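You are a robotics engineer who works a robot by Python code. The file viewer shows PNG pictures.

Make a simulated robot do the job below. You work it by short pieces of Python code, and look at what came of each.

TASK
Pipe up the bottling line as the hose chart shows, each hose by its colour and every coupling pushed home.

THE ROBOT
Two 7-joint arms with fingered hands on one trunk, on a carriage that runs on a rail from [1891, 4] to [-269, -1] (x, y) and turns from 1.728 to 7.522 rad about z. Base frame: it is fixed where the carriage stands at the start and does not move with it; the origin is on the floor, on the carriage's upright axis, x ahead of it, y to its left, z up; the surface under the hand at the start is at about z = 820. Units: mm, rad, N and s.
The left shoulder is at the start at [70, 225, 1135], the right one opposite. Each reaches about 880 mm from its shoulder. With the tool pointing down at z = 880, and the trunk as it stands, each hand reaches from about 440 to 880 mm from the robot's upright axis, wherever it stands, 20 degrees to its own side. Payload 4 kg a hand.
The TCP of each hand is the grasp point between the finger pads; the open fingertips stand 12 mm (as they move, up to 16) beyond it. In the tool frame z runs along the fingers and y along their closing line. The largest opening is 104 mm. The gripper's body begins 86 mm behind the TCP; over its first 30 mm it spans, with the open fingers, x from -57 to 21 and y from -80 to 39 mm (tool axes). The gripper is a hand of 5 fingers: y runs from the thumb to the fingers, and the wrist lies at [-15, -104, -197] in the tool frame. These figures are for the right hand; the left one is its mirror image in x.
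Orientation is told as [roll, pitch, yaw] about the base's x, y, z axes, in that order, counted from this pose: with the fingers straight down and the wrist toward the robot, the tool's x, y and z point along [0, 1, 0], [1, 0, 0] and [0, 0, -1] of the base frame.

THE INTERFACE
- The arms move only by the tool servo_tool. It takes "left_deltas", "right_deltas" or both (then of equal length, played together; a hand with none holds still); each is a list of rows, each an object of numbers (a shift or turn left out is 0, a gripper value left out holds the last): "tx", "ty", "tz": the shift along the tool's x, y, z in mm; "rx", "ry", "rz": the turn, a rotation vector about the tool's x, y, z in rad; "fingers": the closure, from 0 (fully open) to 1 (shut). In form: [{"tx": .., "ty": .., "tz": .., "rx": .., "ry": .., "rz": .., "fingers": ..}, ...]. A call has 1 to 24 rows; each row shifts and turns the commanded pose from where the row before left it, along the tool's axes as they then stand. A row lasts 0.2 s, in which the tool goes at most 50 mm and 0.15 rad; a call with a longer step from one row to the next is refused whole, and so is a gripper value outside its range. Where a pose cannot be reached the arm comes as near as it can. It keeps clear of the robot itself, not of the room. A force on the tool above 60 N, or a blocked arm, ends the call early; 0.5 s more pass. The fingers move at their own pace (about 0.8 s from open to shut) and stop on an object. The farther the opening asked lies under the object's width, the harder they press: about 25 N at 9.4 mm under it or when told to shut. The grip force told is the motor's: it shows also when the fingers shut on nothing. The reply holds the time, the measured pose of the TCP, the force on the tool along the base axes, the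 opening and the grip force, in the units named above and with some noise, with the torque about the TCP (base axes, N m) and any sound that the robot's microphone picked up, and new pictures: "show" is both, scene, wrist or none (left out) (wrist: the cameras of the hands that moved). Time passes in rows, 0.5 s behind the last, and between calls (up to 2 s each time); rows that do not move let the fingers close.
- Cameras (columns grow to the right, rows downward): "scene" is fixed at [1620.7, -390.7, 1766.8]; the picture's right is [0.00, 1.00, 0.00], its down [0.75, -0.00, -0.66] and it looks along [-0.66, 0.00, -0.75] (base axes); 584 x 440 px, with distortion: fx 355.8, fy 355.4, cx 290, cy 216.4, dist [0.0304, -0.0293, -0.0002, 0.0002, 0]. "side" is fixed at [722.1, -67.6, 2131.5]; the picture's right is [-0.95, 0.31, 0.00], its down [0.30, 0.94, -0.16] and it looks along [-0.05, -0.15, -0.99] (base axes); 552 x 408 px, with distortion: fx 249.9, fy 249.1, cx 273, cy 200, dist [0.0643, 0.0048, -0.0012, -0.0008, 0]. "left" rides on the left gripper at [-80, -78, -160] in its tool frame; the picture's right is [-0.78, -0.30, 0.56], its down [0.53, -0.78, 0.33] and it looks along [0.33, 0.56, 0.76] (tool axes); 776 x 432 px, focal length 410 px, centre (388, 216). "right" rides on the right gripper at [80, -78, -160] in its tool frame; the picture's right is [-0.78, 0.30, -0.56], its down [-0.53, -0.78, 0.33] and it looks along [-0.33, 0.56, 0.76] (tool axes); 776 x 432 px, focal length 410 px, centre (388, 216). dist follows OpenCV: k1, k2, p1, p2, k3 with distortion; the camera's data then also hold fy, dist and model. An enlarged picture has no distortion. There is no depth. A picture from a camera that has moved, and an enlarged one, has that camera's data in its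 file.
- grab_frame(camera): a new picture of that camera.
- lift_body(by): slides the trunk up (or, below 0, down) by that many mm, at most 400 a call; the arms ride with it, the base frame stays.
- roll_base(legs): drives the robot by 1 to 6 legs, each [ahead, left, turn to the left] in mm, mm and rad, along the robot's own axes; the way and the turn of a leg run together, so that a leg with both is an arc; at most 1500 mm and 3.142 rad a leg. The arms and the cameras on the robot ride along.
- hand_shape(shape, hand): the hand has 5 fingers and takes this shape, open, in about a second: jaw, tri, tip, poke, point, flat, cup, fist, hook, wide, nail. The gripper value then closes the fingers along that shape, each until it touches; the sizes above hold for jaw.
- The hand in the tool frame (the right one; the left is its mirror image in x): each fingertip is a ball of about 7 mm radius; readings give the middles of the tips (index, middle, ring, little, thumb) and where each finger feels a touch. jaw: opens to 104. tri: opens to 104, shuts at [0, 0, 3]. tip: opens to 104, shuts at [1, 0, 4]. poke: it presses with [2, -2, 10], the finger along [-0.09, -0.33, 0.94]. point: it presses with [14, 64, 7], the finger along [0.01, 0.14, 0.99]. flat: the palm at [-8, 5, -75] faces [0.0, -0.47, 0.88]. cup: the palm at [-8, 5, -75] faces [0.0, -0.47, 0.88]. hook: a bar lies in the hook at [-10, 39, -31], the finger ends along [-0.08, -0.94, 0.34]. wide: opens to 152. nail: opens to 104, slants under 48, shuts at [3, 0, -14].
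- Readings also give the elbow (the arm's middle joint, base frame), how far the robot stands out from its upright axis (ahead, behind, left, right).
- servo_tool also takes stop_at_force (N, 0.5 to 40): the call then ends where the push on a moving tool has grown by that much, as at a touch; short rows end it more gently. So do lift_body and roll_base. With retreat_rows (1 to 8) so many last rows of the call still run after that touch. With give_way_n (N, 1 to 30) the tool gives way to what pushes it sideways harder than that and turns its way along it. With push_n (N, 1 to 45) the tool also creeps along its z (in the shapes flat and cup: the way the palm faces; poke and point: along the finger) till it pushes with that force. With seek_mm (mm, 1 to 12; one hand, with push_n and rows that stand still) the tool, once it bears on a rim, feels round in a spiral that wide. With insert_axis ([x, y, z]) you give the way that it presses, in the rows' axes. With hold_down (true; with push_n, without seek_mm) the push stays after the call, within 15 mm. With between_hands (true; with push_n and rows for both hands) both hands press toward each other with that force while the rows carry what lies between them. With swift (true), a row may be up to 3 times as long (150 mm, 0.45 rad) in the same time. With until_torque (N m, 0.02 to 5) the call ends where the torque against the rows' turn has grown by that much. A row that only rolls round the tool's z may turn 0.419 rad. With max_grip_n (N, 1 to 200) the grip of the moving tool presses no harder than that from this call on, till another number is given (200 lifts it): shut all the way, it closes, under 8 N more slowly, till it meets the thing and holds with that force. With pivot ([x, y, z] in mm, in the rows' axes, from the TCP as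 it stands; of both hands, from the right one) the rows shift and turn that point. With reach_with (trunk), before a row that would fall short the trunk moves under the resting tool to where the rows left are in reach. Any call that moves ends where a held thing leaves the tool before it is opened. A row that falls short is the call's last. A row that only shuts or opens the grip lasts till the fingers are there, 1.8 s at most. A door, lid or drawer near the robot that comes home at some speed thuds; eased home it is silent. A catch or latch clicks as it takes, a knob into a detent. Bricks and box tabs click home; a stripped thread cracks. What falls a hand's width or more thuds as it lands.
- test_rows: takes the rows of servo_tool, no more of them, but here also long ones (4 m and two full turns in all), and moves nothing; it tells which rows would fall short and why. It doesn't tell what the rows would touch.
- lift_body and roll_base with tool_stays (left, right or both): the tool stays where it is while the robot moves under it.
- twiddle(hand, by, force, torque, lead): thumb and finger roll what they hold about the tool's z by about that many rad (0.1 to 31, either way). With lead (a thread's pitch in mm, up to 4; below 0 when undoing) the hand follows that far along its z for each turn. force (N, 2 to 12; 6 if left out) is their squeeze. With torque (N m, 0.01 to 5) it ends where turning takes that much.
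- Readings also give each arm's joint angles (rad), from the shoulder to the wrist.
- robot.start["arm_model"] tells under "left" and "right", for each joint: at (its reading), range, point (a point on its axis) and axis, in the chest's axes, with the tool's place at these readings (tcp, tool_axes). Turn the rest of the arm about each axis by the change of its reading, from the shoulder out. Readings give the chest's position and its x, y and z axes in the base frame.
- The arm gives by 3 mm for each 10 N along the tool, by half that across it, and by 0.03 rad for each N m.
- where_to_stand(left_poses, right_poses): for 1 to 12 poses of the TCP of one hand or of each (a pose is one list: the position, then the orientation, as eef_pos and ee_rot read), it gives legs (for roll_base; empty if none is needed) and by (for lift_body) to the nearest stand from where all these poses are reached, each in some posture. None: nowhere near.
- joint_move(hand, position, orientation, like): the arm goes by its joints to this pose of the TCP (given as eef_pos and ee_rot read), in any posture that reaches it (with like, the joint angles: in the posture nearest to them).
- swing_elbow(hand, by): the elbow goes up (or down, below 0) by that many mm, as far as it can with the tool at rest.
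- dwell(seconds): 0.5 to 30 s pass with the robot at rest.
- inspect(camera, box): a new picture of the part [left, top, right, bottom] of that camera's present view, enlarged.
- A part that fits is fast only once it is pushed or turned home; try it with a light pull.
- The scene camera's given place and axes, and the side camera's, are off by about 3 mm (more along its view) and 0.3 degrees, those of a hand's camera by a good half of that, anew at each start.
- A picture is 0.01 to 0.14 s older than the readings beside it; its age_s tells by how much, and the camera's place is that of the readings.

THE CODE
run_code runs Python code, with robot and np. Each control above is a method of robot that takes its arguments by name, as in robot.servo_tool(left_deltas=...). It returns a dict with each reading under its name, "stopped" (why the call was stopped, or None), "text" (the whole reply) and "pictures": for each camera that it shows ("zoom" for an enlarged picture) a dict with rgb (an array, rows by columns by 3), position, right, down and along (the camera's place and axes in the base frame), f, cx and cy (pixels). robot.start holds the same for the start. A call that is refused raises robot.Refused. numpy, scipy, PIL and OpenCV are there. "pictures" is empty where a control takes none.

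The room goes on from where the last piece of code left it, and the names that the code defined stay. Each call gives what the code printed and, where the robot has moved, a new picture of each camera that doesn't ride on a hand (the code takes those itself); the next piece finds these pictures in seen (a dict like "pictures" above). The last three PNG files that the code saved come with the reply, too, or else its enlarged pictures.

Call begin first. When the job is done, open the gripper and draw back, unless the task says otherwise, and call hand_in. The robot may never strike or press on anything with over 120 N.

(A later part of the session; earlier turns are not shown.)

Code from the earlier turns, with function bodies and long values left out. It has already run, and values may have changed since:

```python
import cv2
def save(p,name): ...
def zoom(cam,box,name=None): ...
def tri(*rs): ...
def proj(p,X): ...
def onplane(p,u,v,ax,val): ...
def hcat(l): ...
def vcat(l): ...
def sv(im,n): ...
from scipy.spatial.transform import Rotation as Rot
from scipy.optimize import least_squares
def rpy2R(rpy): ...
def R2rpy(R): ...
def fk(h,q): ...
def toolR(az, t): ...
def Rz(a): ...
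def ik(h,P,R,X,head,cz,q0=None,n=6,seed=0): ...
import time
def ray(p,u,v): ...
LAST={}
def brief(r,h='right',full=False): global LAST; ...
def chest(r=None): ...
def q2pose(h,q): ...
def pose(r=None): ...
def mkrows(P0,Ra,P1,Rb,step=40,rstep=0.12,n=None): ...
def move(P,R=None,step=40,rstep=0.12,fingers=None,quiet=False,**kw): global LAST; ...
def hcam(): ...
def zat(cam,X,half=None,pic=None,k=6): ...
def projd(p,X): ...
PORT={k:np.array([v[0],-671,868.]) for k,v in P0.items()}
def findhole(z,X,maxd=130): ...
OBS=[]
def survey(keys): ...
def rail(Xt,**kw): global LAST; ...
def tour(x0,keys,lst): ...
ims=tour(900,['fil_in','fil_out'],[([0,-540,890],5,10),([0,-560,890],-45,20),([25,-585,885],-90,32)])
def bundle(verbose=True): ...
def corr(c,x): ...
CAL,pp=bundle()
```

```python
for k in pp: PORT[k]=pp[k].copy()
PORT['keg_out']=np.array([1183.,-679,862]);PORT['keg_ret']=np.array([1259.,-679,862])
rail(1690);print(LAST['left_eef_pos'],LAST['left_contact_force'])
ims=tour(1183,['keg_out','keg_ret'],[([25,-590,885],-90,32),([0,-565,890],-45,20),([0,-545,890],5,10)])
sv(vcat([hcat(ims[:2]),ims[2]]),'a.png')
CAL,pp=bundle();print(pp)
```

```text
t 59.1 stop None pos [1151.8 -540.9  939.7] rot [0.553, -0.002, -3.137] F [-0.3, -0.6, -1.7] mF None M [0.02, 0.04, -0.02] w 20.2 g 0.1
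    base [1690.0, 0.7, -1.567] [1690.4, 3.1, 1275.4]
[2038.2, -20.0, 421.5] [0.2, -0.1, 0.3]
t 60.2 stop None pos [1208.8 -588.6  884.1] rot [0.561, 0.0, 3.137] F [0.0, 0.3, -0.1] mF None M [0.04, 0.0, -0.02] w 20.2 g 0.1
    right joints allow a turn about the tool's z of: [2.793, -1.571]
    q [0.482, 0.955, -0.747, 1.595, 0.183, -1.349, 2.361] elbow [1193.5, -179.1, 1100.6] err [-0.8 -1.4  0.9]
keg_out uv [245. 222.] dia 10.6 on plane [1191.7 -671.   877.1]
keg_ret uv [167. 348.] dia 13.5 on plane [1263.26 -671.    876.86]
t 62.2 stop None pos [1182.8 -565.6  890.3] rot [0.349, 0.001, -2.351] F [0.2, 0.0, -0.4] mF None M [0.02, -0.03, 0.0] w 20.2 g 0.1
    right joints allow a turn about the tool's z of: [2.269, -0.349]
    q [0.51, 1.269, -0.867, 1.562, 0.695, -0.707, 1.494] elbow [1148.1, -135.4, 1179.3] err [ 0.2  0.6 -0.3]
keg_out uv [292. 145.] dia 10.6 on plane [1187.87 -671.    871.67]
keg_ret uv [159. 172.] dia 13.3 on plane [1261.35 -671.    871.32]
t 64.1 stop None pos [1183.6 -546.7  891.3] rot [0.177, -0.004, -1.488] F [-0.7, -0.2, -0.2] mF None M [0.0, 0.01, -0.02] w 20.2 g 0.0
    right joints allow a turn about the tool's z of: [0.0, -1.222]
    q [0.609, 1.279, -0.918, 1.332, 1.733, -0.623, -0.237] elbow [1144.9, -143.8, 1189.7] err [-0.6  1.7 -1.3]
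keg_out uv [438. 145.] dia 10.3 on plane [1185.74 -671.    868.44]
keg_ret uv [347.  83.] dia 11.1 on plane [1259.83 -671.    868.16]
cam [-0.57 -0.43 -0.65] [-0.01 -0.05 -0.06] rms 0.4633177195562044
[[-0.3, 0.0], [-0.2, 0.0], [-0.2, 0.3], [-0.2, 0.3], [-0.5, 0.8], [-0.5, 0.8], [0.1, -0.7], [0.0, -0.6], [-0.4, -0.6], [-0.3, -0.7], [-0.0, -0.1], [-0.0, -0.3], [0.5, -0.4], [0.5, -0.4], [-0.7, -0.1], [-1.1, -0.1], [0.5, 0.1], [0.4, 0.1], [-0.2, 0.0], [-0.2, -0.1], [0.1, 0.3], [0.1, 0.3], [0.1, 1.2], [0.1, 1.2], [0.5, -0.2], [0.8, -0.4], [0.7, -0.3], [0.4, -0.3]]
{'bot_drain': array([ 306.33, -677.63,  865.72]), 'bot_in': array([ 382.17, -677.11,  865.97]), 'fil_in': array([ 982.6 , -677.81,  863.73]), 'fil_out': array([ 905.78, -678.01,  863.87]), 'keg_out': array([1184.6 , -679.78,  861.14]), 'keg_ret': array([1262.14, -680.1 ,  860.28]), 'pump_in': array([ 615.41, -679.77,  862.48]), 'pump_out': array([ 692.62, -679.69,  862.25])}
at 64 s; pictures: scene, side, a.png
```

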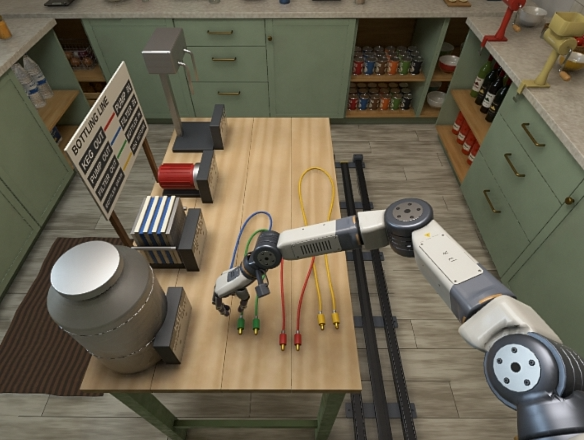

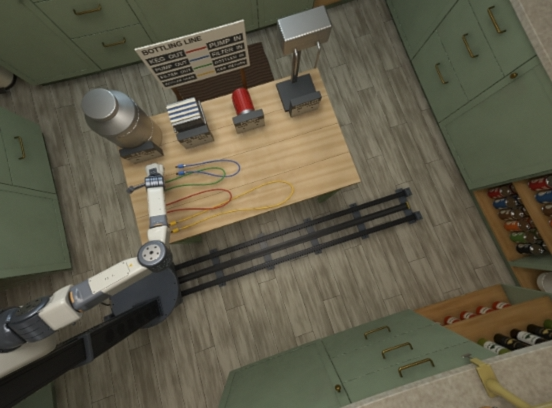

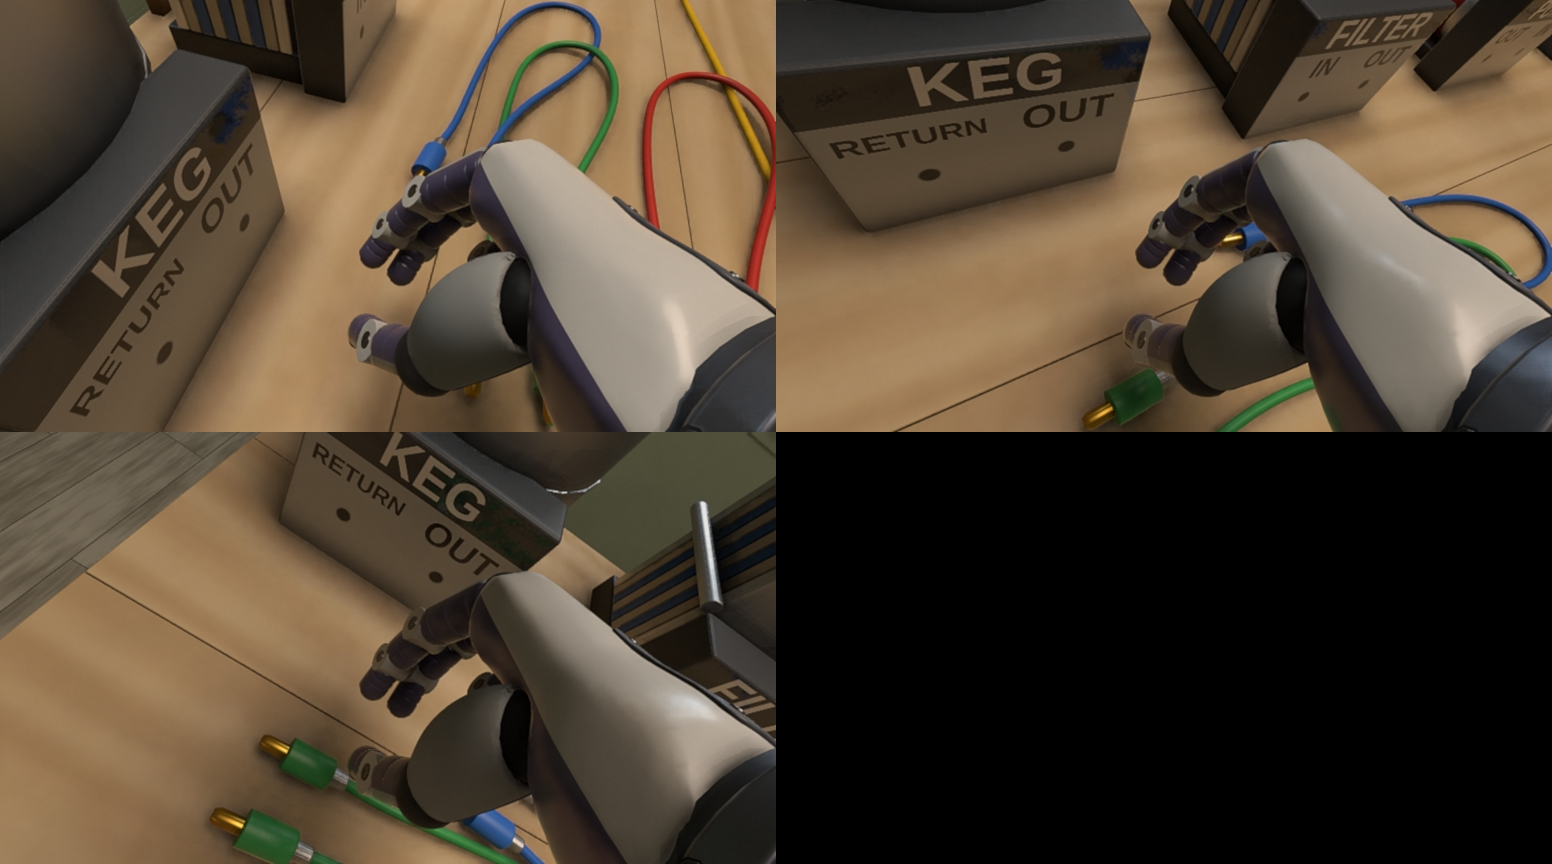

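```python
pairs=[('bot_drain','bot_in'),('pump_in','pump_out'),('fil_out','fil_in'),('keg_out','keg_ret')]
def unpack(x):
    d={}
    for i,(a,b) in enumerate(pairs):
        d[a]=np.array([x[9+i]-x[8]/2,x[6],x[7]]);d[b]=np.array([x[9+i]+x[8]/2,x[6],x[7]])
    return d
def bundle2():
    def res(x):
        out=[];d=unpack(x)
        for o in OBS:
            c=corr(o['cam'],x[:6]);X=d[o['k']]
            out+=list((proj(c,X)-[o['u'],o['v']])*np.linalg.norm(X-c['position'])/c['f']/0.6)
        return np.r_[out,x[:3]/2,x[3:6]/0.003]
    s=least_squares(res,np.r_[np.zeros(6),-679,862,76,344,654,944,1222])
    cov=np.linalg.inv(s.jac.T@s.jac)
    print('cam',s.x[:3],np.degrees(s.x[3:6]),'rms',np.sqrt(np.mean(s.fun[:-6]**2))*0.6,s.x[6:],'sd',np.sqrt(np.diag(cov)))
    return s.x[:6],unpack(s.x)
CAL,PORT=bundle2()
move([1060,-530,900],toolR(0,np.radians(10)),quiet=True)
rail(1480)
V=[]
for P,az,t in [([1040,-545,880],0,15),([1030,-575,880],-35,30)]:
    move(P,toolR(np.radians(az),np.radians(t)))
    p=hcam();z=zat('right',[1078,-572,830],pic=p,k=3);V.append((p,z))
sv(vcat([hcat([V[0][0]['rgb'],V[0][1]['rgb']]),hcat([V[1][0]['rgb'],V[1][1]['rgb']])]),'a.png')
```

```text
cam [-0.53 -0.78  1.05] [-0.09 -0.02 -0.05] rms 0.6715903942600262 [-677.72  863.93   76.02  343.41  653.72  943.54 1223.22] sd [0.69 0.81 1.59 0.   0.   0.   0.74 1.67 0.48 0.46 0.47 0.47 0.46]
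t 67.5 stop None pos [ 848.  -527.9  898.3] rot [0.176, 0.007, -1.563] F [-0.5, -0.5, 0.0] mF None M [0.0, 0.01, 0.0] w 20.2 g 0.0
    base [1480.4, 4.8, -1.563] [1478.0, 3.5, 1274.9]
t 68.9 stop None pos [1041.6 -547.3  882.8] rot [0.258, 0.002, -1.571] F [-0.4, -0.9, -0.5] mF None M [0.01, 0.03, 0.01] w 20.2 g 0.0
    right joints allow a turn about the tool's z of: [0.0, 0.0]
    q [0.593, 1.26, -0.96, 1.499, 1.482, -0.543, 0.18] elbow [933.4, -147.7, 1181.3] err [-1.6  2.3 -2.8]
t 70.5 stop None pos [1028.2 -573.4  878.4] rot [0.527, -0.003, -2.182] F [-0.5, -0.9, -0.1] mF None M [-0.01, -0.03, -0.01] w 20.2 g 0.1
    right joints allow a turn about the tool's z of: [2.618, -0.175]
    q [0.417, 1.229, -0.829, 1.557, 0.761, -0.45, 1.403] elbow [937.3, -133.4, 1165.7] err [ 1.8 -1.6  1.6]
at 71 s; pictures: scene, side, a.png
```

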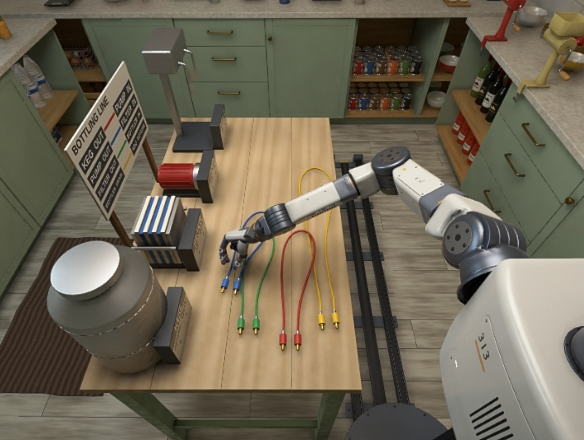

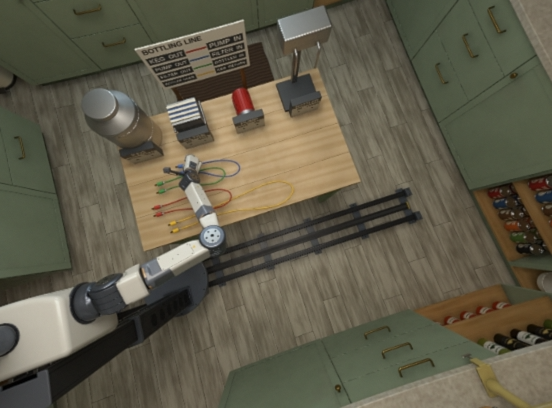

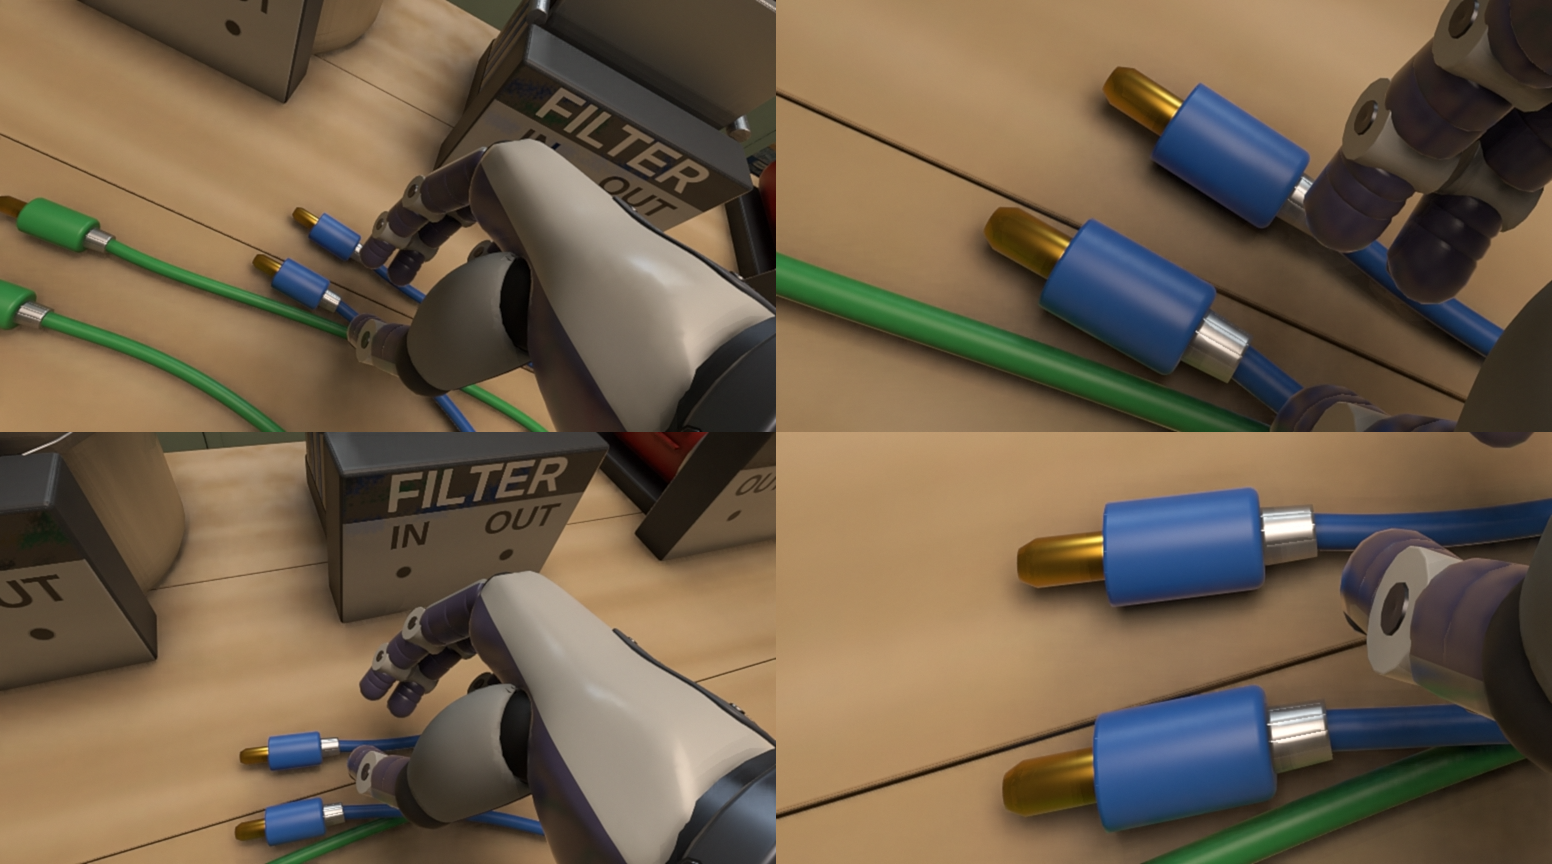

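```python
for i in range(3):
    r=robot.dwell(seconds=0.5);LAST=r;print(r['right_eef_pos'],r['right_ee_rot'],r['right_fingertips'][:2],r['right_fingertips'][4])
from scipy.ndimage import map_coordinates
def cmask(rgb,col):
    hsv=cv2.cvtColor(cv2.GaussianBlur(rgb.astype(np.uint8),(0,0),0.8),cv2.COLOR_RGB2HSV_FULL).astype(float)
    h=hsv[...,0]*360/256;s=hsv[...,1]/255;v=hsv[...,2]
    if col=='b': m=(h>195)&(h<235)&(s>0.33)&(v>25)
    if col=='g': m=(h>80)&(h<160)&(s>0.35)&(v>18)
    if col=='r': m=((h<13)|(h>345))&(s>0.5)&(v>30)
    if col=='y': m=(h>36)&(h<56)&(s>0.66)&(v>60)
    return m.astype(np.uint8)
def axis(az,el): return np.array([np.cos(el)*np.cos(az),np.cos(el)*np.sin(az),np.sin(el)])
def projN(p,X):
    d=X-p['position'];w=d@p['along']
    return np.c_[p['cx']+p['f']*(d@p['right'])/w,p['cy']+p['f']*(d@p['down'])/w]
TH=np.linspace(0,2*np.pi,72,endpoint=False)
def rings(c,a,prof):
    e1=np.cross(a,[0,0,1.]);e1/=np.linalg.norm(e1);e2=np.cross(a,e1)
    return np.vstack([c+a*s+r*(np.outer(np.cos(TH),e1)+np.outer(np.sin(TH),e2)) for s,r in prof])
DIM=dict(L=30.,r=10.,pl=16.,pr=4.6)
def bodyprof(D): 
    L,r=D['L'],D['r'];return [(-L/2,r-1.2),(-L/2+.35,r-.35),(-L/2+1.2,r),(L/2-1.2,r),(L/2-.35,r-.35),(L/2,r-1.2)]
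def pinprof(D):
    L=D['L'];return [(L/2,D['pr']),(L/2+D['pl']-3.5,D['pr']),(L/2+D['pl'],D['pr']-2)]
from scipy.spatial import ConvexHull
def hull(p,c,a,prof):
    uv=projN(p,rings(c,a,prof));h=ConvexHull(uv);return uv[h.vertices],h.equations
def sdist(eq,pts): return (pts@eq[:,:2].T+eq[:,2]).max(1)
def bodypts(z,col,c,dist=None):
    m=cmask(z['rgb'],col);k=max(3,int(z['f']/np.linalg.norm(c-z['position'])*9.0))|1
    mo=cv2.morphologyEx(m,cv2.MORPH_CLOSE,np.ones((3,3),np.uint8))
    core=cv2.morphologyEx(mo,cv2.MORPH_OPEN,cv2.getStructuringElement(cv2.MORPH_ELLIPSE,(k,k)))
    n,lab,st,ce=cv2.connectedComponentsWithStats(core)
    uv=proj(z,c);i=1+np.argmin(np.linalg.norm(ce[1:]-uv,axis=1))
    reg=cv2.dilate((lab==i).astype(np.uint8),cv2.getStructuringElement(cv2.MORPH_ELLIPSE,(k//2|1,k//2|1)))&mo
    cs,_=cv2.findContours(reg,cv2.RETR_EXTERNAL,cv2.CHAIN_APPROX_NONE)
    return max(cs,key=len)[:,0,:].astype(float)[::2]
def draw(z,c,a,pts=None,D=None):
    D=D or DIM;im=z['rgb'].copy()
    for prof in (bodyprof(D),pinprof(D)):
        v,_=hull(z,c,a,prof);cv2.polylines(im,[(v*16).astype(np.int32)],True,(255,255,255),1,cv2.LINE_AA,4)
    if pts is not None:
        for u,v in pts: im[int(v),int(u)]=(255,0,255)
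    return im
zs=[corr(v[1],CAL) for v in V]
init=[np.array([1070,-588,828.]),np.array([1077,-551,828.])]
PT=[[bodypts(z,'b',c) for z in zs] for c in init]
def res(x):
    out=[];D=dict(DIM,L=x[-2],r=x[-1])
    for j in range(2):
        c=x[5*j:5*j+3];a=axis(*x[5*j+3:5*j+5])
        for z,pt in zip(zs,PT[j]):
            out.append(sdist(hull(z,c,a,bodyprof(D))[1],pt)+0.5)
    return np.concatenate(out)
s=least_squares(res,np.r_[init[0],-0.15,0,init[1],-0.12,0,30,10],loss='soft_l1',f_scale=1,x_scale=[1,1,1,.03,.03]*2+[1,1])
print(s.x,np.degrees(s.x[[3,4,8,9]]))
ims=[]
for z in zs:
    zz=dict(z)
    for j in range(2): zz['rgb']=draw(zz,s.x[5*j:5*j+3],axis(*s.x[5*j+3:5*j+5]),D=dict(DIM,L=s.x[-2],r=s.x[-1]))
    ims.append(cv2.resize(zz['rgb'],None,fx=1.5,fy=1.5))
sv(vcat(ims),'a.png')
```

```text
[1028.2, -573.3, 878.3] [0.527, -0.003, -2.18] [[8.4, 17.9, 4.0], [-9.5, 17.7, 3.8]] [-0.1, -18.2, 3.4]
[1028.2, -573.4, 878.4] [0.527, -0.003, -2.18] [[8.4, 17.9, 4.0], [-9.5, 17.7, 3.8]] [-0.1, -18.2, 3.4]
[1028.2, -573.4, 878.4] [0.527, -0.003, -2.18] [[8.4, 17.9, 4.0], [-9.5, 17.7, 3.8]] [-0.1, -18.2, 3.4]
[1071.55 -592.18  827.03   -0.16   -0.02 1078.41 -554.71  829.11   -0.12
   -0.03   27.85    8.96] [-9.26 -1.11 -6.74 -1.61]
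at 72 s; pictures: scene, side, a.png
```

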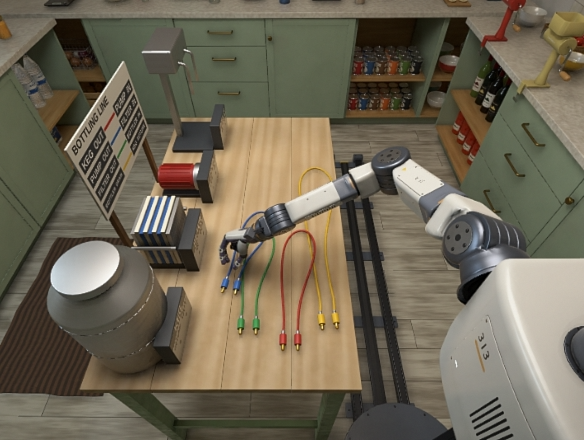

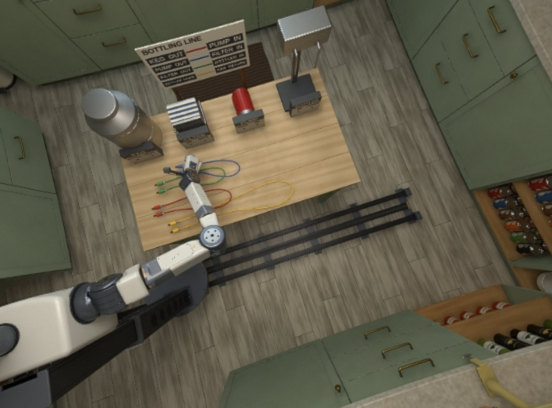

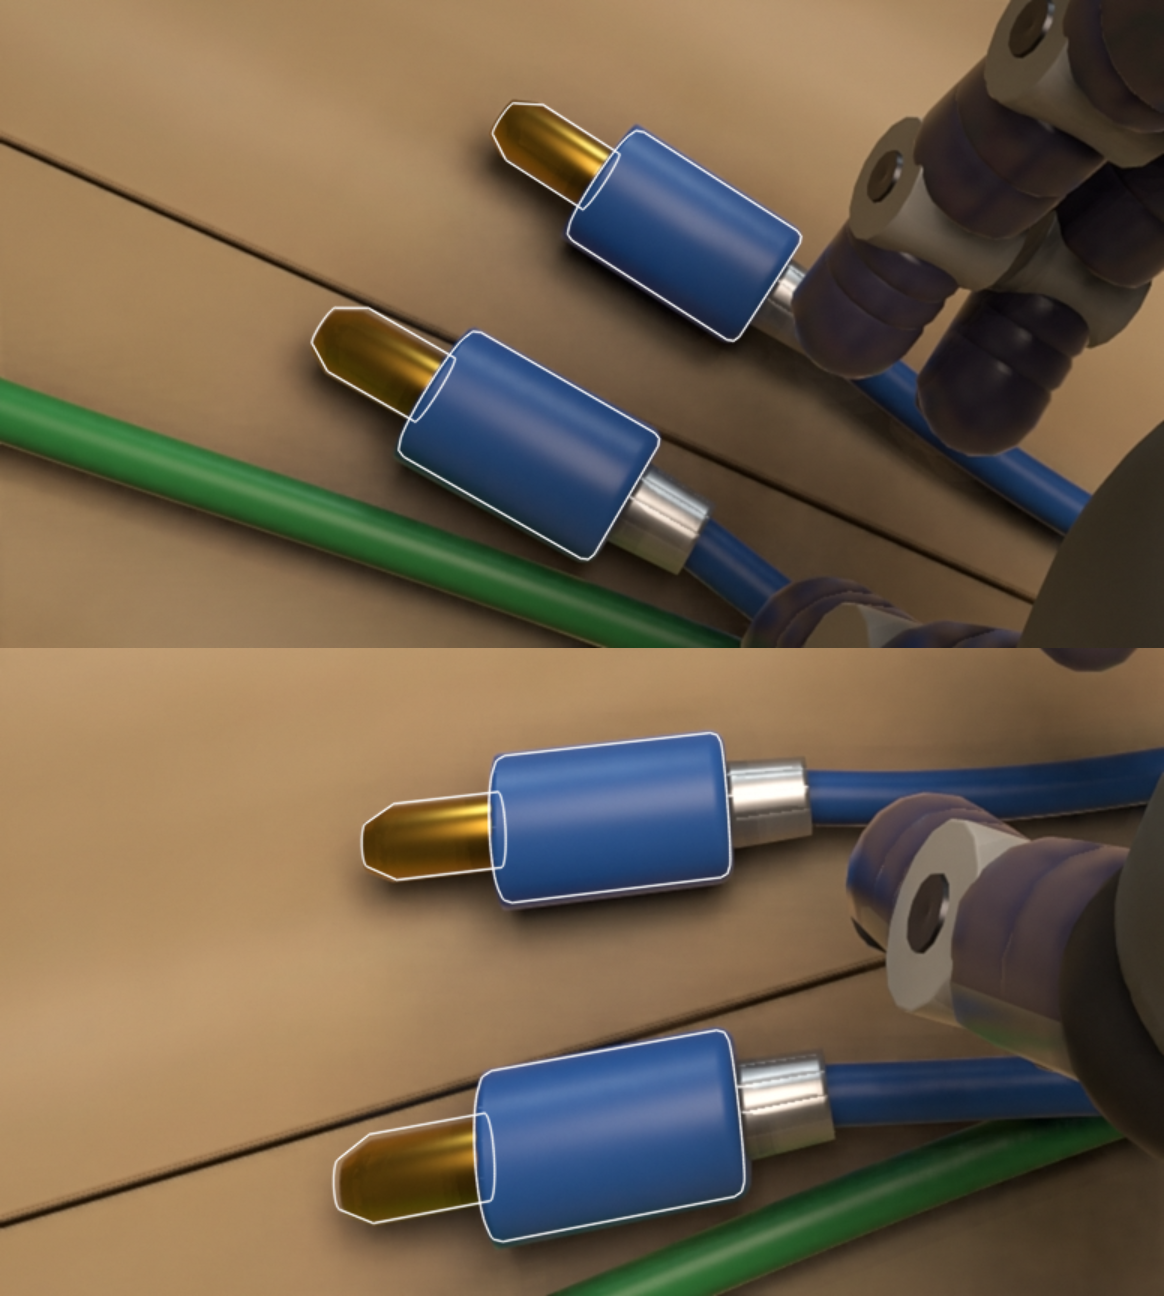

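```python
DIM=dict(L=28.2,r=9.3,pl=16.,pr=4.55)
def goto(P,R,tol=0.5,n=3,**kw):
    r=move(P,R,quiet=True,**kw)
    kw.pop('fingers',None)
    for i in range(n):
        p,Rm=pose();e=np.linalg.norm(p-P);er=np.linalg.norm(Rot.from_matrix(Rm.T@R).as_rotvec())
        if r['stopped'] or (e<tol and er<0.005): break
        r=move(P,R,quiet=True,**kw)
    brief(r);print('    err',np.array(P)-pose()[0],'q',r['right_joint angles'],'elbow',r['right_elbow']);return r
def fitplug(z,col,c0,az0,zfix=None,el0=0.,w=(0.0,0.0)):
    z=corr(z,CAL);pt=bodypts(z,col,c0)
    def res(x):
        c=x[:3];d=sdist(hull(z,c,axis(x[3],x[4]),bodyprof(dict(DIM,r=DIM['r']-0.3)))[1],pt)+0.5
        ex=[(x[2]-zfix)*10,x[4]*300] if zfix is not None else [0,0]
        return np.r_[np.sign(d)*np.sqrt(np.log1p((d/2)**2)),ex]
    def res0(x):
        d=sdist(hull(z,x[:3],axis(x[3],x[4]),bodyprof(dict(DIM,r=DIM['r']-0.3)))[1],pt)+0.5
        return np.r_[d/8,(x[2]-c0[2])*10,(x[4]-el0)*300]
    s=least_squares(res0,np.r_[c0,az0,el0],loss='soft_l1',x_scale=[1,1,1,.03,.03])
    s=least_squares(res,s.x,x_scale=[1,1,1,.03,.03])
    return s.x[:3],s.x[3],s.x[4],draw(z,s.x[:3],axis(s.x[3],s.x[4]),pt)
def grasp_pose(c,az,t,back=4.5,up=4.2,side=0.):
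    R=toolR(az,np.radians(t));return c-axis(az,0)*back+np.array([0,0,up])+R[:,1]*side,R
c=np.array([1071.55,-592.2,828.]);az=np.radians(-9.3)
G,RG=grasp_pose(c,az,20,side=1.5)
goto(G+[0,0,35],RG,fingers=0.73)
z=zat('right',c,k=4);c1,az1,el1,im=fitplug(z,'b',c,az,zfix=828);print(c1,np.degrees([az1,el1]))
print(LAST['right_fingertips'])
sv(im,'a.png')
```

```text
t 75.3 stop None pos [1068.1 -592.   867.8] rot [0.349, -0.005, -1.727] F [0.2, 0.6, -0.5] mF None M [0.0, 0.0, -0.03] w 27.0 g 0.0
    right joints allow a turn about the tool's z of: [2.443, 0.0]
    err [-1.23 -0.95 -0.6 ] q [0.682, 1.129, -1.028, 1.398, 1.326, -0.51, 0.459] elbow [954.6, -179.4, 1157.0]
[1076.48 -578.07  827.99] [-97.94   0.01]
[[8.8, 20.6, 3.9], [-9.1, 21.1, 4.3], [-24.6, -6.8, -55.1], [-36.7, -7.8, -61.7], [-0.9, -22.5, 2.3]]
at 75 s; pictures: scene, side, a.png
```

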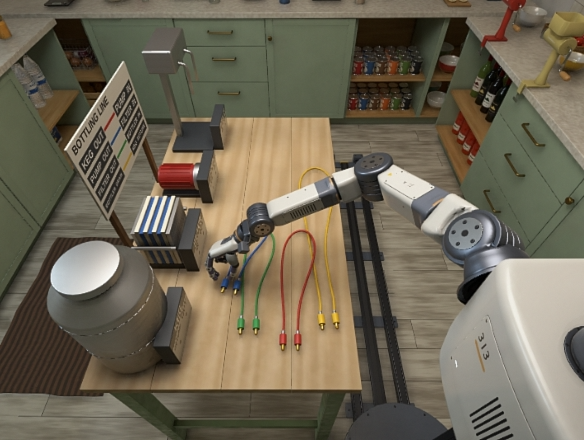

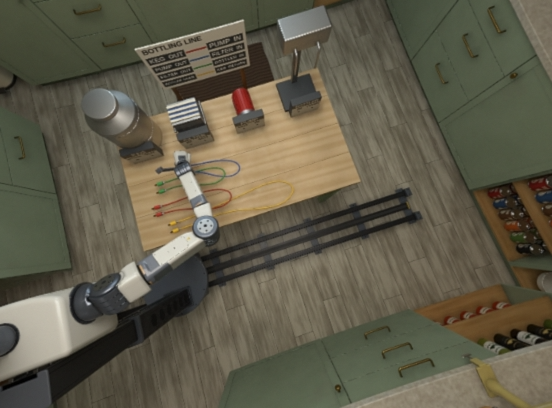

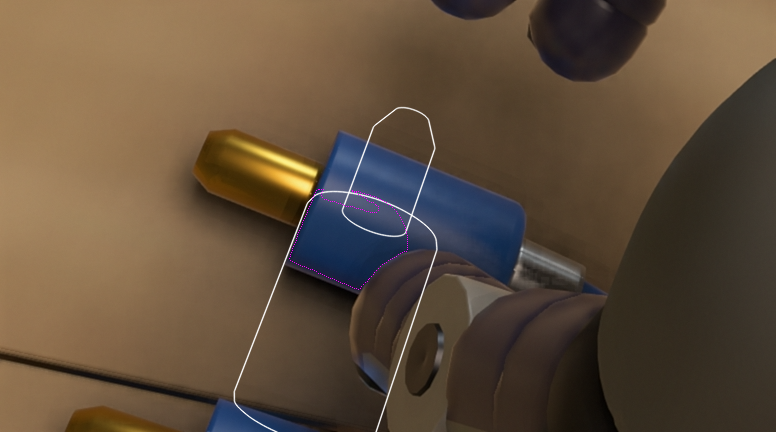

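```python
def ferprof(D): return [(-D['L']/2-9.5,5),(-D['L']/2,5)]
def samples(z,c,a,D=None,occl=None):
    D=D or DIM
    hs=[hull(z,c,a,p) for p in (bodyprof(D),pinprof(D),ferprof(D))];out=[]
    for j in (0,1):
        v=hs[j][0];v2=np.roll(v,-1,0);seg=np.linalg.norm(v2-v,axis=1);cum=np.r_[0,np.cumsum(seg)]
        s=np.linspace(0,cum[-1],130 if j==0 else 90,endpoint=False);i=np.searchsorted(cum,s,'right')-1
        P=v[i]+(v2[i]-v[i])*((s-cum[i])/seg[i])[:,None]
        T=(v2[i]-v[i])/seg[i][:,None];N=np.c_[T[:,1],-T[:,0]]
        N*=np.sign(((P-v.mean(0))*N).sum(1))[:,None]
        ok=np.ones(len(P),bool)
        for k in range(3):
            if k!=j: ok&=sdist(hs[k][1],P)>2
        ok&=(P[:,0]>2)&(P[:,1]>2)&(P[:,0]<z['rgb'].shape[1]-3)&(P[:,1]<z['rgb'].shape[0]-3)
        if occl is not None: ok&=~occl(P)
        out.append((P[ok],N[ok]))
    return out
def grads(z):
    g=np.log(z['rgb'].astype(np.float32)+12);L=g.mean(2,keepdims=True)
    F=np.concatenate([0.55*L,(g-L)*1.3],2);F=cv2.GaussianBlur(F,(0,0),1.2)
    return np.gradient(F,axis=1),np.gradient(F,axis=0)
def gmag(G,P,N):
    co=[P[...,1],P[...,0]];s=0
    for ch in range(4):
        s=s+(map_coordinates(G[0][...,ch],co,order=1)*N[...,0]+map_coordinates(G[1][...,ch],co,order=1)*N[...,1])**2
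    return np.sqrt(s)
def edgefit(zs,c0,az0,el0,sig=(4,4,4,0.15,0.15),search=4.,occl=None,D=None,freeD=False,iters=(1.2,0.8,0.5,0.4)):
    D=dict(D or DIM);x0=np.r_[c0,az0,el0];x=x0.copy();Gs=[grads(z) for z in zs];sig=np.array(sig,float)
    oc=[occl(z) if occl else None for z in zs]
    if search:
        z=zs[0];ppm=z['f']/((x[:3]-z['position'])@z['along']);best=None
        for da in np.array([-1,-.5,0,.5,1])*min(sig[3],0.12):
            S=samples(z,x[:3],axis(x[3]+da,x[4]),D,oc[0]);P=np.vstack([s[0] for s in S]);N=np.vstack([s[1] for s in S])
            o=np.arange(-search*ppm,search*ppm+.1,2.5);O=np.stack(np.meshgrid(o,o),-1).reshape(-1,2)
            sc=np.minimum(gmag(Gs[0],P[None,::2]+O[:,None],N[None,::2]),0.06).mean(1);i=sc.argmax()
            if best is None or sc[i]>best[0]: best=(sc[i],O[i],da)
        uv=proj(z,x[:3])+best[1];o,d=ray(z,*uv)
        x[:3]=o+d*(x[2]-o[2])/d[2] if sig[2]<1 else o+d*np.linalg.norm(x[:3]-o);x[3]+=best[2]
    for w in iters:
        E=[]
        for z,G,o_ in zip(zs,Gs,oc):
            ppm=z['f']/((x[:3]-z['position'])@z['along']);o=np.arange(-max(2.5,w*ppm),max(2.5,w*ppm)+.01,0.25);e=[]
            for P,N in samples(z,x[:3],axis(x[3],x[4]),D,o_):
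                if len(P)==0: e.append((P,np.zeros(0)));continue
                m=gmag(G,P[:,None]+N[:,None]*o[None,:,None],N[:,None]);i=(m*np.exp(-0.3*(o/o[-1])**2)).argmax(1)
                mm=m[np.arange(len(P)),i];ok=(i>0)&(i<len(o)-1)&(mm>0.02)
                e.append(((P+N*o[i][:,None])[ok],np.minimum(mm[ok]/0.06,1)))
            E.append(e)
        def res(y):
            Dd=dict(zip(('L','r','pl','pr'),y[5:])) if freeD else D;out=[]
            for z,e in zip(zs,E):
                for (P,wt),prof in zip(e,(bodyprof(Dd),pinprof(Dd))):
                    if len(P)==0: continue
                    d=sdist(hull(z,y[:3],axis(y[3],y[4]),prof)[1],P)
                    out.append(np.sign(d)*np.sqrt(np.log1p((d/1.5)**2))*wt*0.6)
            return np.r_[np.concatenate(out),(y[:5]-x0)/sig]
        s=least_squares(res,np.r_[x,[D[k] for k in ('L','r','pl','pr')]] if freeD else x,x_scale=[1,1,1,.03,.03]+[1]*4*freeD,max_nfev=25)
        x=s.x[:5]
        if freeD: D=dict(zip(('L','r','pl','pr'),s.x[5:]))
    ims=[draw(z,x[:3],axis(x[3],x[4]),np.vstack([a[0] for a in e]),D) for z,e in zip(zs,E)]
    sd=np.sqrt(np.diag(np.linalg.inv(s.jac.T@s.jac+1e-9*np.eye(len(s.x)))))
    return x,D,ims,sd
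t0=time.time()
for c_,a_ in [([1071.55,-592.2,827],-0.16),([1078.4,-554.7,829],-0.12)]:
    x,D,ims,sd=edgefit(zs,c_,a_,0,freeD=True,search=0);print(x[:3],np.degrees(x[3:]),D,sd)
zc=corr(z,CAL)
x,D,ims2,sd=edgefit([zc],c,az,0,sig=(4,4,.5,.15,.03),D=D);print(x[:3],np.degrees(x[3:]),sd,time.time()-t0)
sv(vcat([hcat(ims),ims2[0]]),'a.png')
```

```text
[1071.65 -591.46  828.16] [-9.28 -0.1 ] {'L': np.float64(27.88388456770948), 'r': np.float64(9.417601460441094), 'pl': np.float64(16.057245501405294), 'pr': np.float64(4.189751768592033)} [0.09 0.21 0.46 0.01 0.02 0.19 0.04 0.22 0.05]
[1078.32 -554.65  828.7 ] [-6.24 -1.5 ] {'L': np.float64(28.063058242164157), 'r': np.float64(9.430500821415722), 'pl': np.float64(15.795602134357932), 'pr': np.float64(4.186540041686952)} [0.08 0.12 0.4  0.01 0.02 0.17 0.04 0.19 0.05]
[1069.79 -591.12  828.41] [-9.21 -1.12] [0.09 0.17 0.42 0.01 0.02] 1.1427760124206543
at 75 s; pictures: a.png
```

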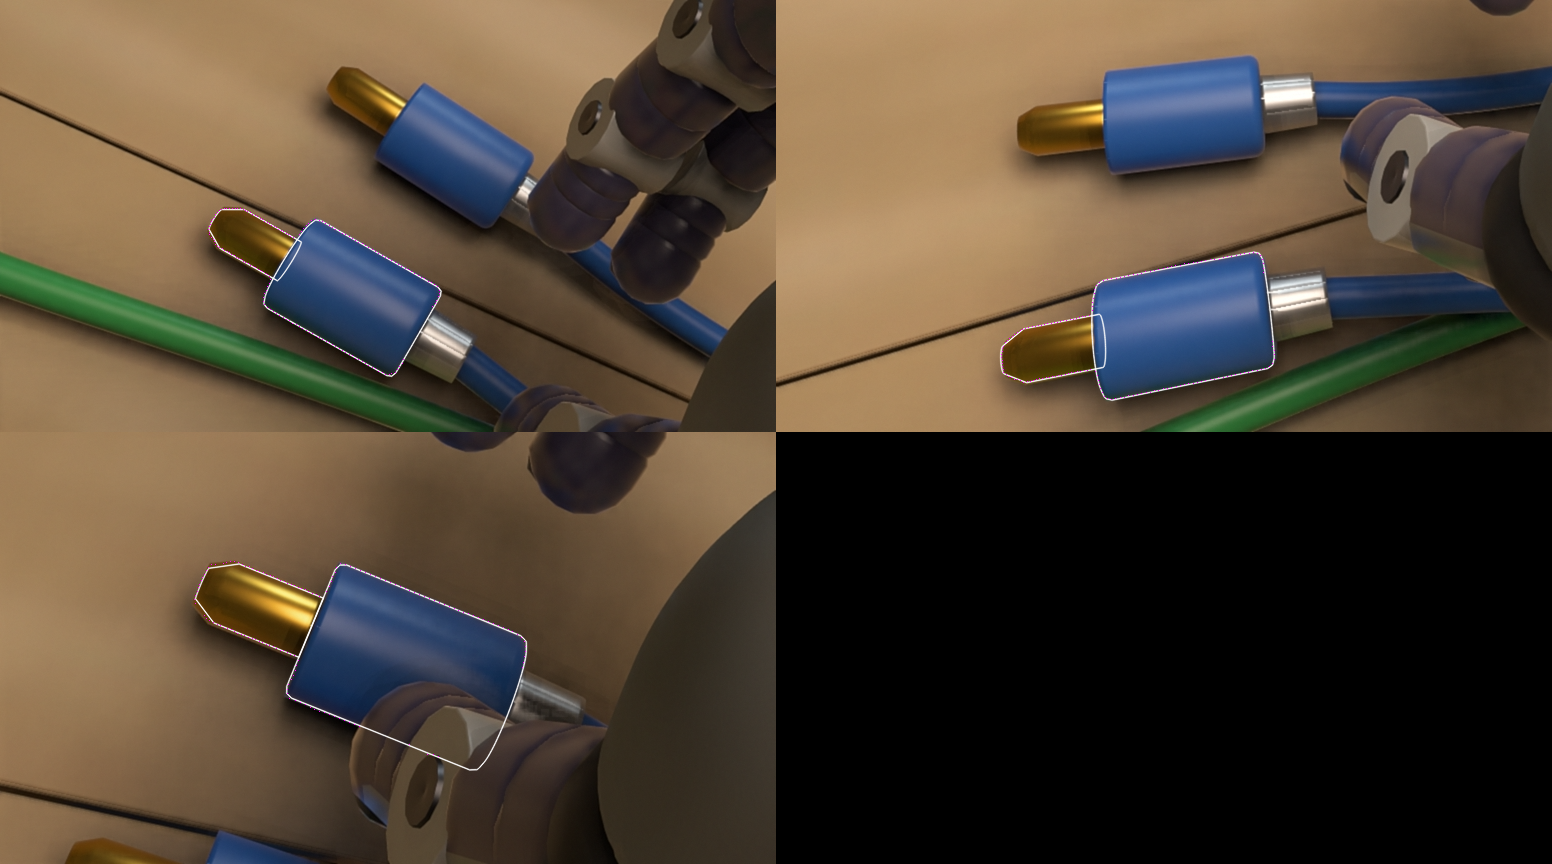

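```python
DIM=dict(L=28.,r=9.43,pl=16.,pr=4.2)
def pinprof(D):
    L=D['L'];return [(L/2,D['pr']),(L/2+D['pl']-3.0,D['pr']),(L/2+D['pl'],D['pr']-1.6)]
c=np.array([1069.8,-591.2,828.4]);az=np.radians(-9.2)
G,RG=grasp_pose(c,az,20,side=1.0)
goto(G+[0,0,12],RG,n=1,step=10,stop_at_force=4)
z=corr(zat('right',c,k=4),CAL)
x,D,ims2,sd=edgefit([z],c,az,0,sig=(4,4,.5,.15,.03),search=2);print(x[:3],np.degrees(x[3:]))
G,RG=grasp_pose(np.r_[x[:2],828.4],x[3],20,side=1.0)
move(G,RG,step=3,stop_at_force=3)
z2=corr(zat('right',c,k=4),CAL)
x,D,ims3,sd=edgefit([z2],c,az,0,sig=(4,4,.5,.15,.03),search=2);print(x[:3],np.degrees(x[3:]))
sv(vcat([hcat([ims2[0],ims3[0]]),zat('scene',c)['rgb']]),'a.png')
```

```text
t 77.0 stop None pos [1065.  -592.3  844.5] rot [0.348, 0.002, -1.737] F [-0.2, -0.5, -0.2] mF None M [0.0, 0.02, 0.02] w 27.0 g 0.0
    right joints allow a turn about the tool's z of: [0.0, 0.0]
    err [0.2  0.83 0.1 ] q [0.66, 1.096, -1.033, 1.344, 1.34, -0.482, 0.426] elbow [962.0, -182.7, 1147.7]
[1069.97 -592.6   828.59] [-9.43 -0.78]
t 78.7 stop stopped in row 4 (right hand): the force on the tool changed by as much as was asked; the commanded pose now lies on the row's line, as far along as the tool got pos [1065.4 -593.5  835.9] rot [0.35, -0.009, -1.728] F [-0.3, 0.0, 1.5] mF None M [-0.04, 0.06, 0.0] w 27.4 g 0.0
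    right_touch: [-, [-13.5, 20.2, 11.9], -, -, -]
    right joints allow a turn about the tool's z of: [0.0, 0.0]
    stopped in row 4 (right hand): the force on the tool changed by as much as was asked; the commanded pose now lies on the row's line, as far along as the tool got
    q [0.648, 1.079, -1.031, 1.318, 1.363, -0.456, 0.382] elbow [963.8, -181.5, 1140.0] err [-0.03  0.66 -3.3 ]
[1071.84 -591.53  828.74] [-9.3  -0.69]
at 79 s; pictures: scene, side, a.png
```

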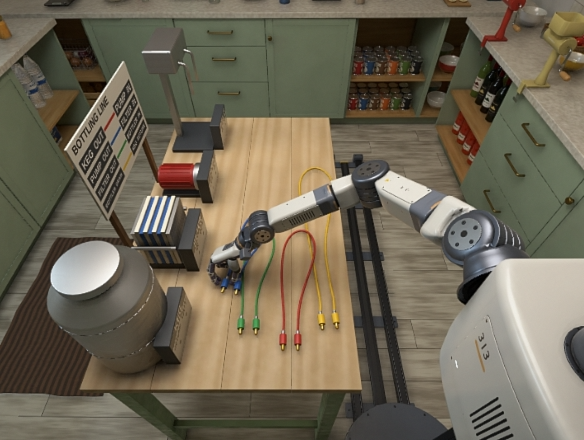

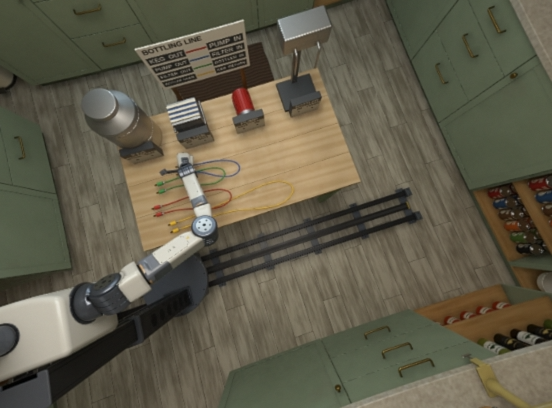

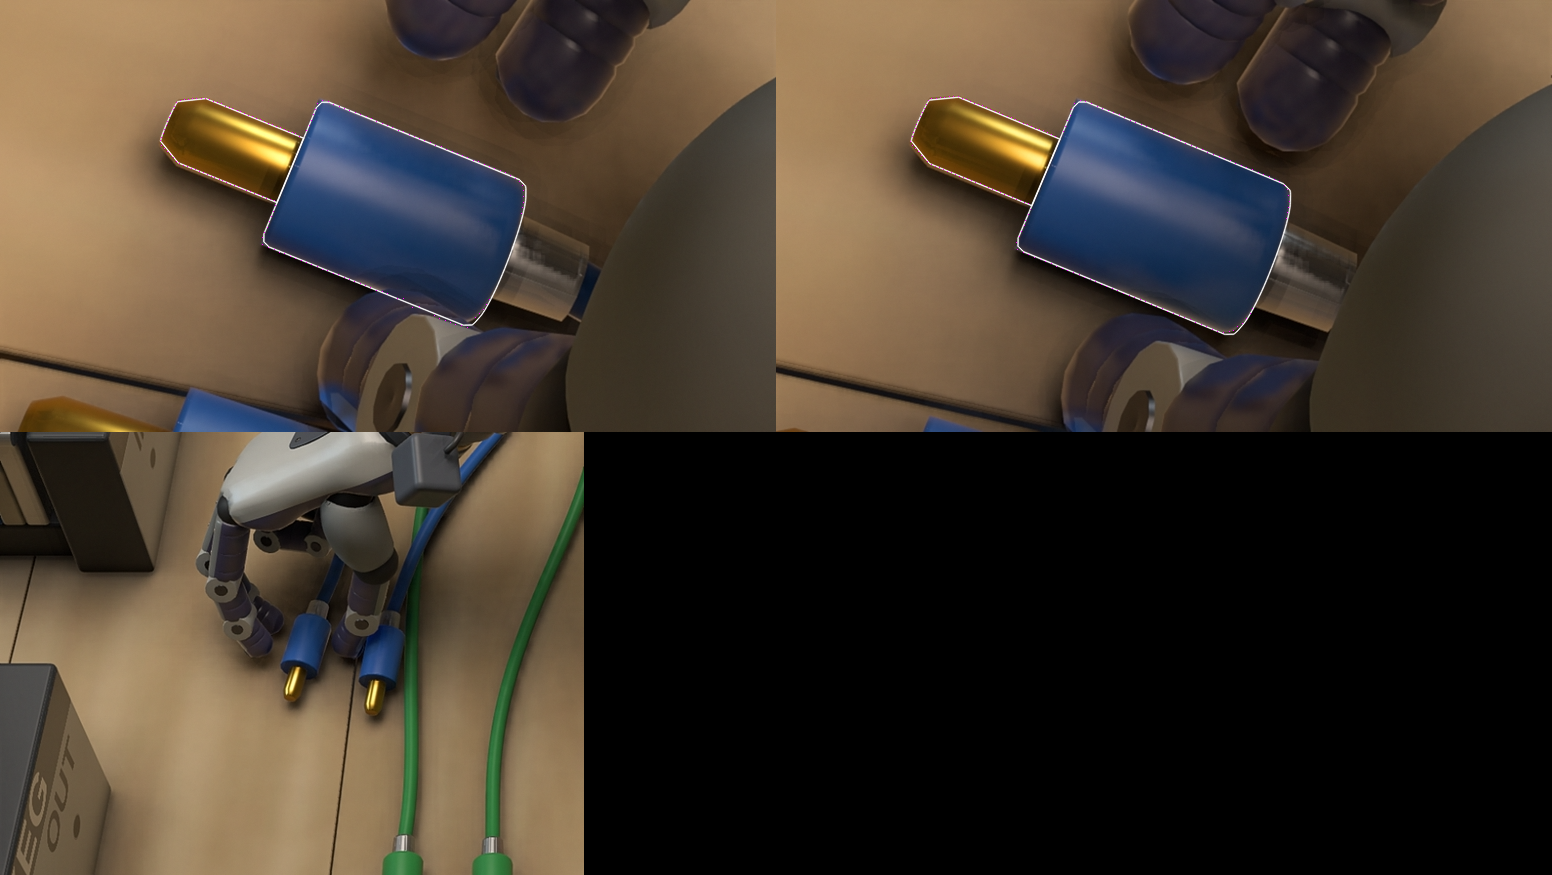

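```python
def shift(d,n=1,fingers=None,extra=0,quiet=False,**kw):
    global LAST
    R=pose()[1];t=R.T@np.array(d,float)/n
    rows=[dict(tx=float(t[0]),ty=float(t[1]),tz=float(t[2])) for i in range(n)]+[{} if False else {'tx':0.0} for i in range(extra)]
    if fingers is not None: rows[0]['fingers']=fingers
    r=robot.servo_tool(right_deltas=rows,**kw);LAST=r
    if not quiet or r['stopped']: brief(r)
    return r
def grip(v,**kw):
    r=brief(robot.servo_tool(right_deltas=[{'fingers':v}],**kw));print('    tips',[r['right_fingertips'][i] for i in (0,1,4)]);return r
def thumb_occl(z):
    P,R=pose();T=np.array(LAST['right_fingertips'][4])
    pts=[(T,9.5),(T+[0,-6,-12],11),(T+[0,-10,-25],12),(T+[2,-14,-45],15),(T+[2,-14,-65],19)]
    cs=[(proj(z,P+R@p),r*z['f']/((P+R@p-z['position'])@z['along'])) for p,r in pts]
    return lambda Q: np.any([np.linalg.norm(Q-c,axis=1)<r for c,r in cs],0)
def inhand(c_t=None,a_t=None,search=3,k=5,sig=(4,4,3,.15,.2)):
    P,R=pose();c0=P+R@c_t;a=R@a_t
    z=corr(zat('right',c0+a*4,k=k),CAL)
    x,D,ims,sd=edgefit([z],c0,np.arctan2(a[1],a[0]),np.arcsin(a[2]),sig=sig,search=search,occl=thumb_occl)
    a=axis(x[3],x[4]);ct=R.T@(x[:3]-P);at=R.T@a
    print('  plug c',x[:3],'az,el',np.degrees(x[3:]),'tool c',ct,'tool a',at.round(3).tolist(),'pitch in tool %.1f'%np.degrees(np.arctan2(at[2],at[0])),'sd',sd[:3],np.degrees(sd[3:]))
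    return ct,at,ims[0]
shift(axis(az,0)*1.4+[0,0,0.8])
grip(1.0)
P,R=pose();ct=R.T@(np.r_[x[:2],829.3]-P);at=R.T@axis(x[3],0)
ct,at,im1=inhand(ct,at)
shift([0,0,35],n=4)
print('    tips',[LAST['right_fingertips'][i] for i in (0,1,4)])
ct,at,im2=inhand(ct,at)
P,R=pose();zs_=zat('scene',P+R@ct)
sv(vcat([hcat([im1,im2]),hcat([zs_['rgb'],draw(zs_,P+R@ct,R@at)])]),'a.png')
```

```text
t 79.3 stop None pos [1065.6 -591.3  835.8] rot [0.35, -0.009, -1.728] F [-1.7, -0.8, 2.6] mF None M [-0.08, 0.06, -0.03] w 26.9 g 0.0
    right_touch: [-, [-13.8, 20.3, 12.5], -, -, -]
    right joints allow a turn about the tool's z of: [0.0, 0.0]
t 80.6 stop None pos [1066.1 -591.1  835.6] rot [0.348, -0.006, -1.729] F [-1.1, -0.6, 2.5] mF [-0.18, -0.21, 1.75] M [0.01, -0.03, 0.0] w 11.9 g 18.6
    right_touch: [[7.7, 7.7, 5.5], [-8.4, 8.1, 2.8], -, -, [0.1, -9.4, 3.9]]
    right joints allow a turn about the tool's z of: [0.0, 0.0]
    tips [[8.4, 12.0, 3.8], [-9.2, 13.0, 4.4], [-0.2, -15.1, 2.6]]
  plug c [1070.85 -590.26  830.91] az,el [-8.92 -0.85] tool c [ 2.68 -1.6   5.96] tool a [0.935, -0.003, 0.355] pitch in tool 20.8 sd [0.07 0.27 0.59] [0.46 1.04]
t 82.0 stop None pos [1067.  -592.5  869.9] rot [0.35, -0.007, -1.727] F [0.5, 0.8, -0.8] mF None M [0.01, -0.03, 0.03] w 11.9 g 19.3
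    right_touch: [[8.9, 6.6, 5.9], [-8.6, 8.1, 3.4], -, -, [-0.8, -9.7, 4.5]]
    right joints allow a turn about the tool's z of: [2.443, 0.0]
    tips [[8.6, 11.7, 4.2], [-9.7, 13.7, 4.0], [-0.2, -15.1, 2.6]]
  plug c [1070.74 -591.32  863.76] az,el [-7.49  0.23] tool c [ 1.2  -1.79  6.96] tool a [0.941, -0.026, 0.339] pitch in tool 19.8 sd [0.06 0.31 0.69] [0.43 1.  ]
at 82 s; pictures: scene, side, a.png
```

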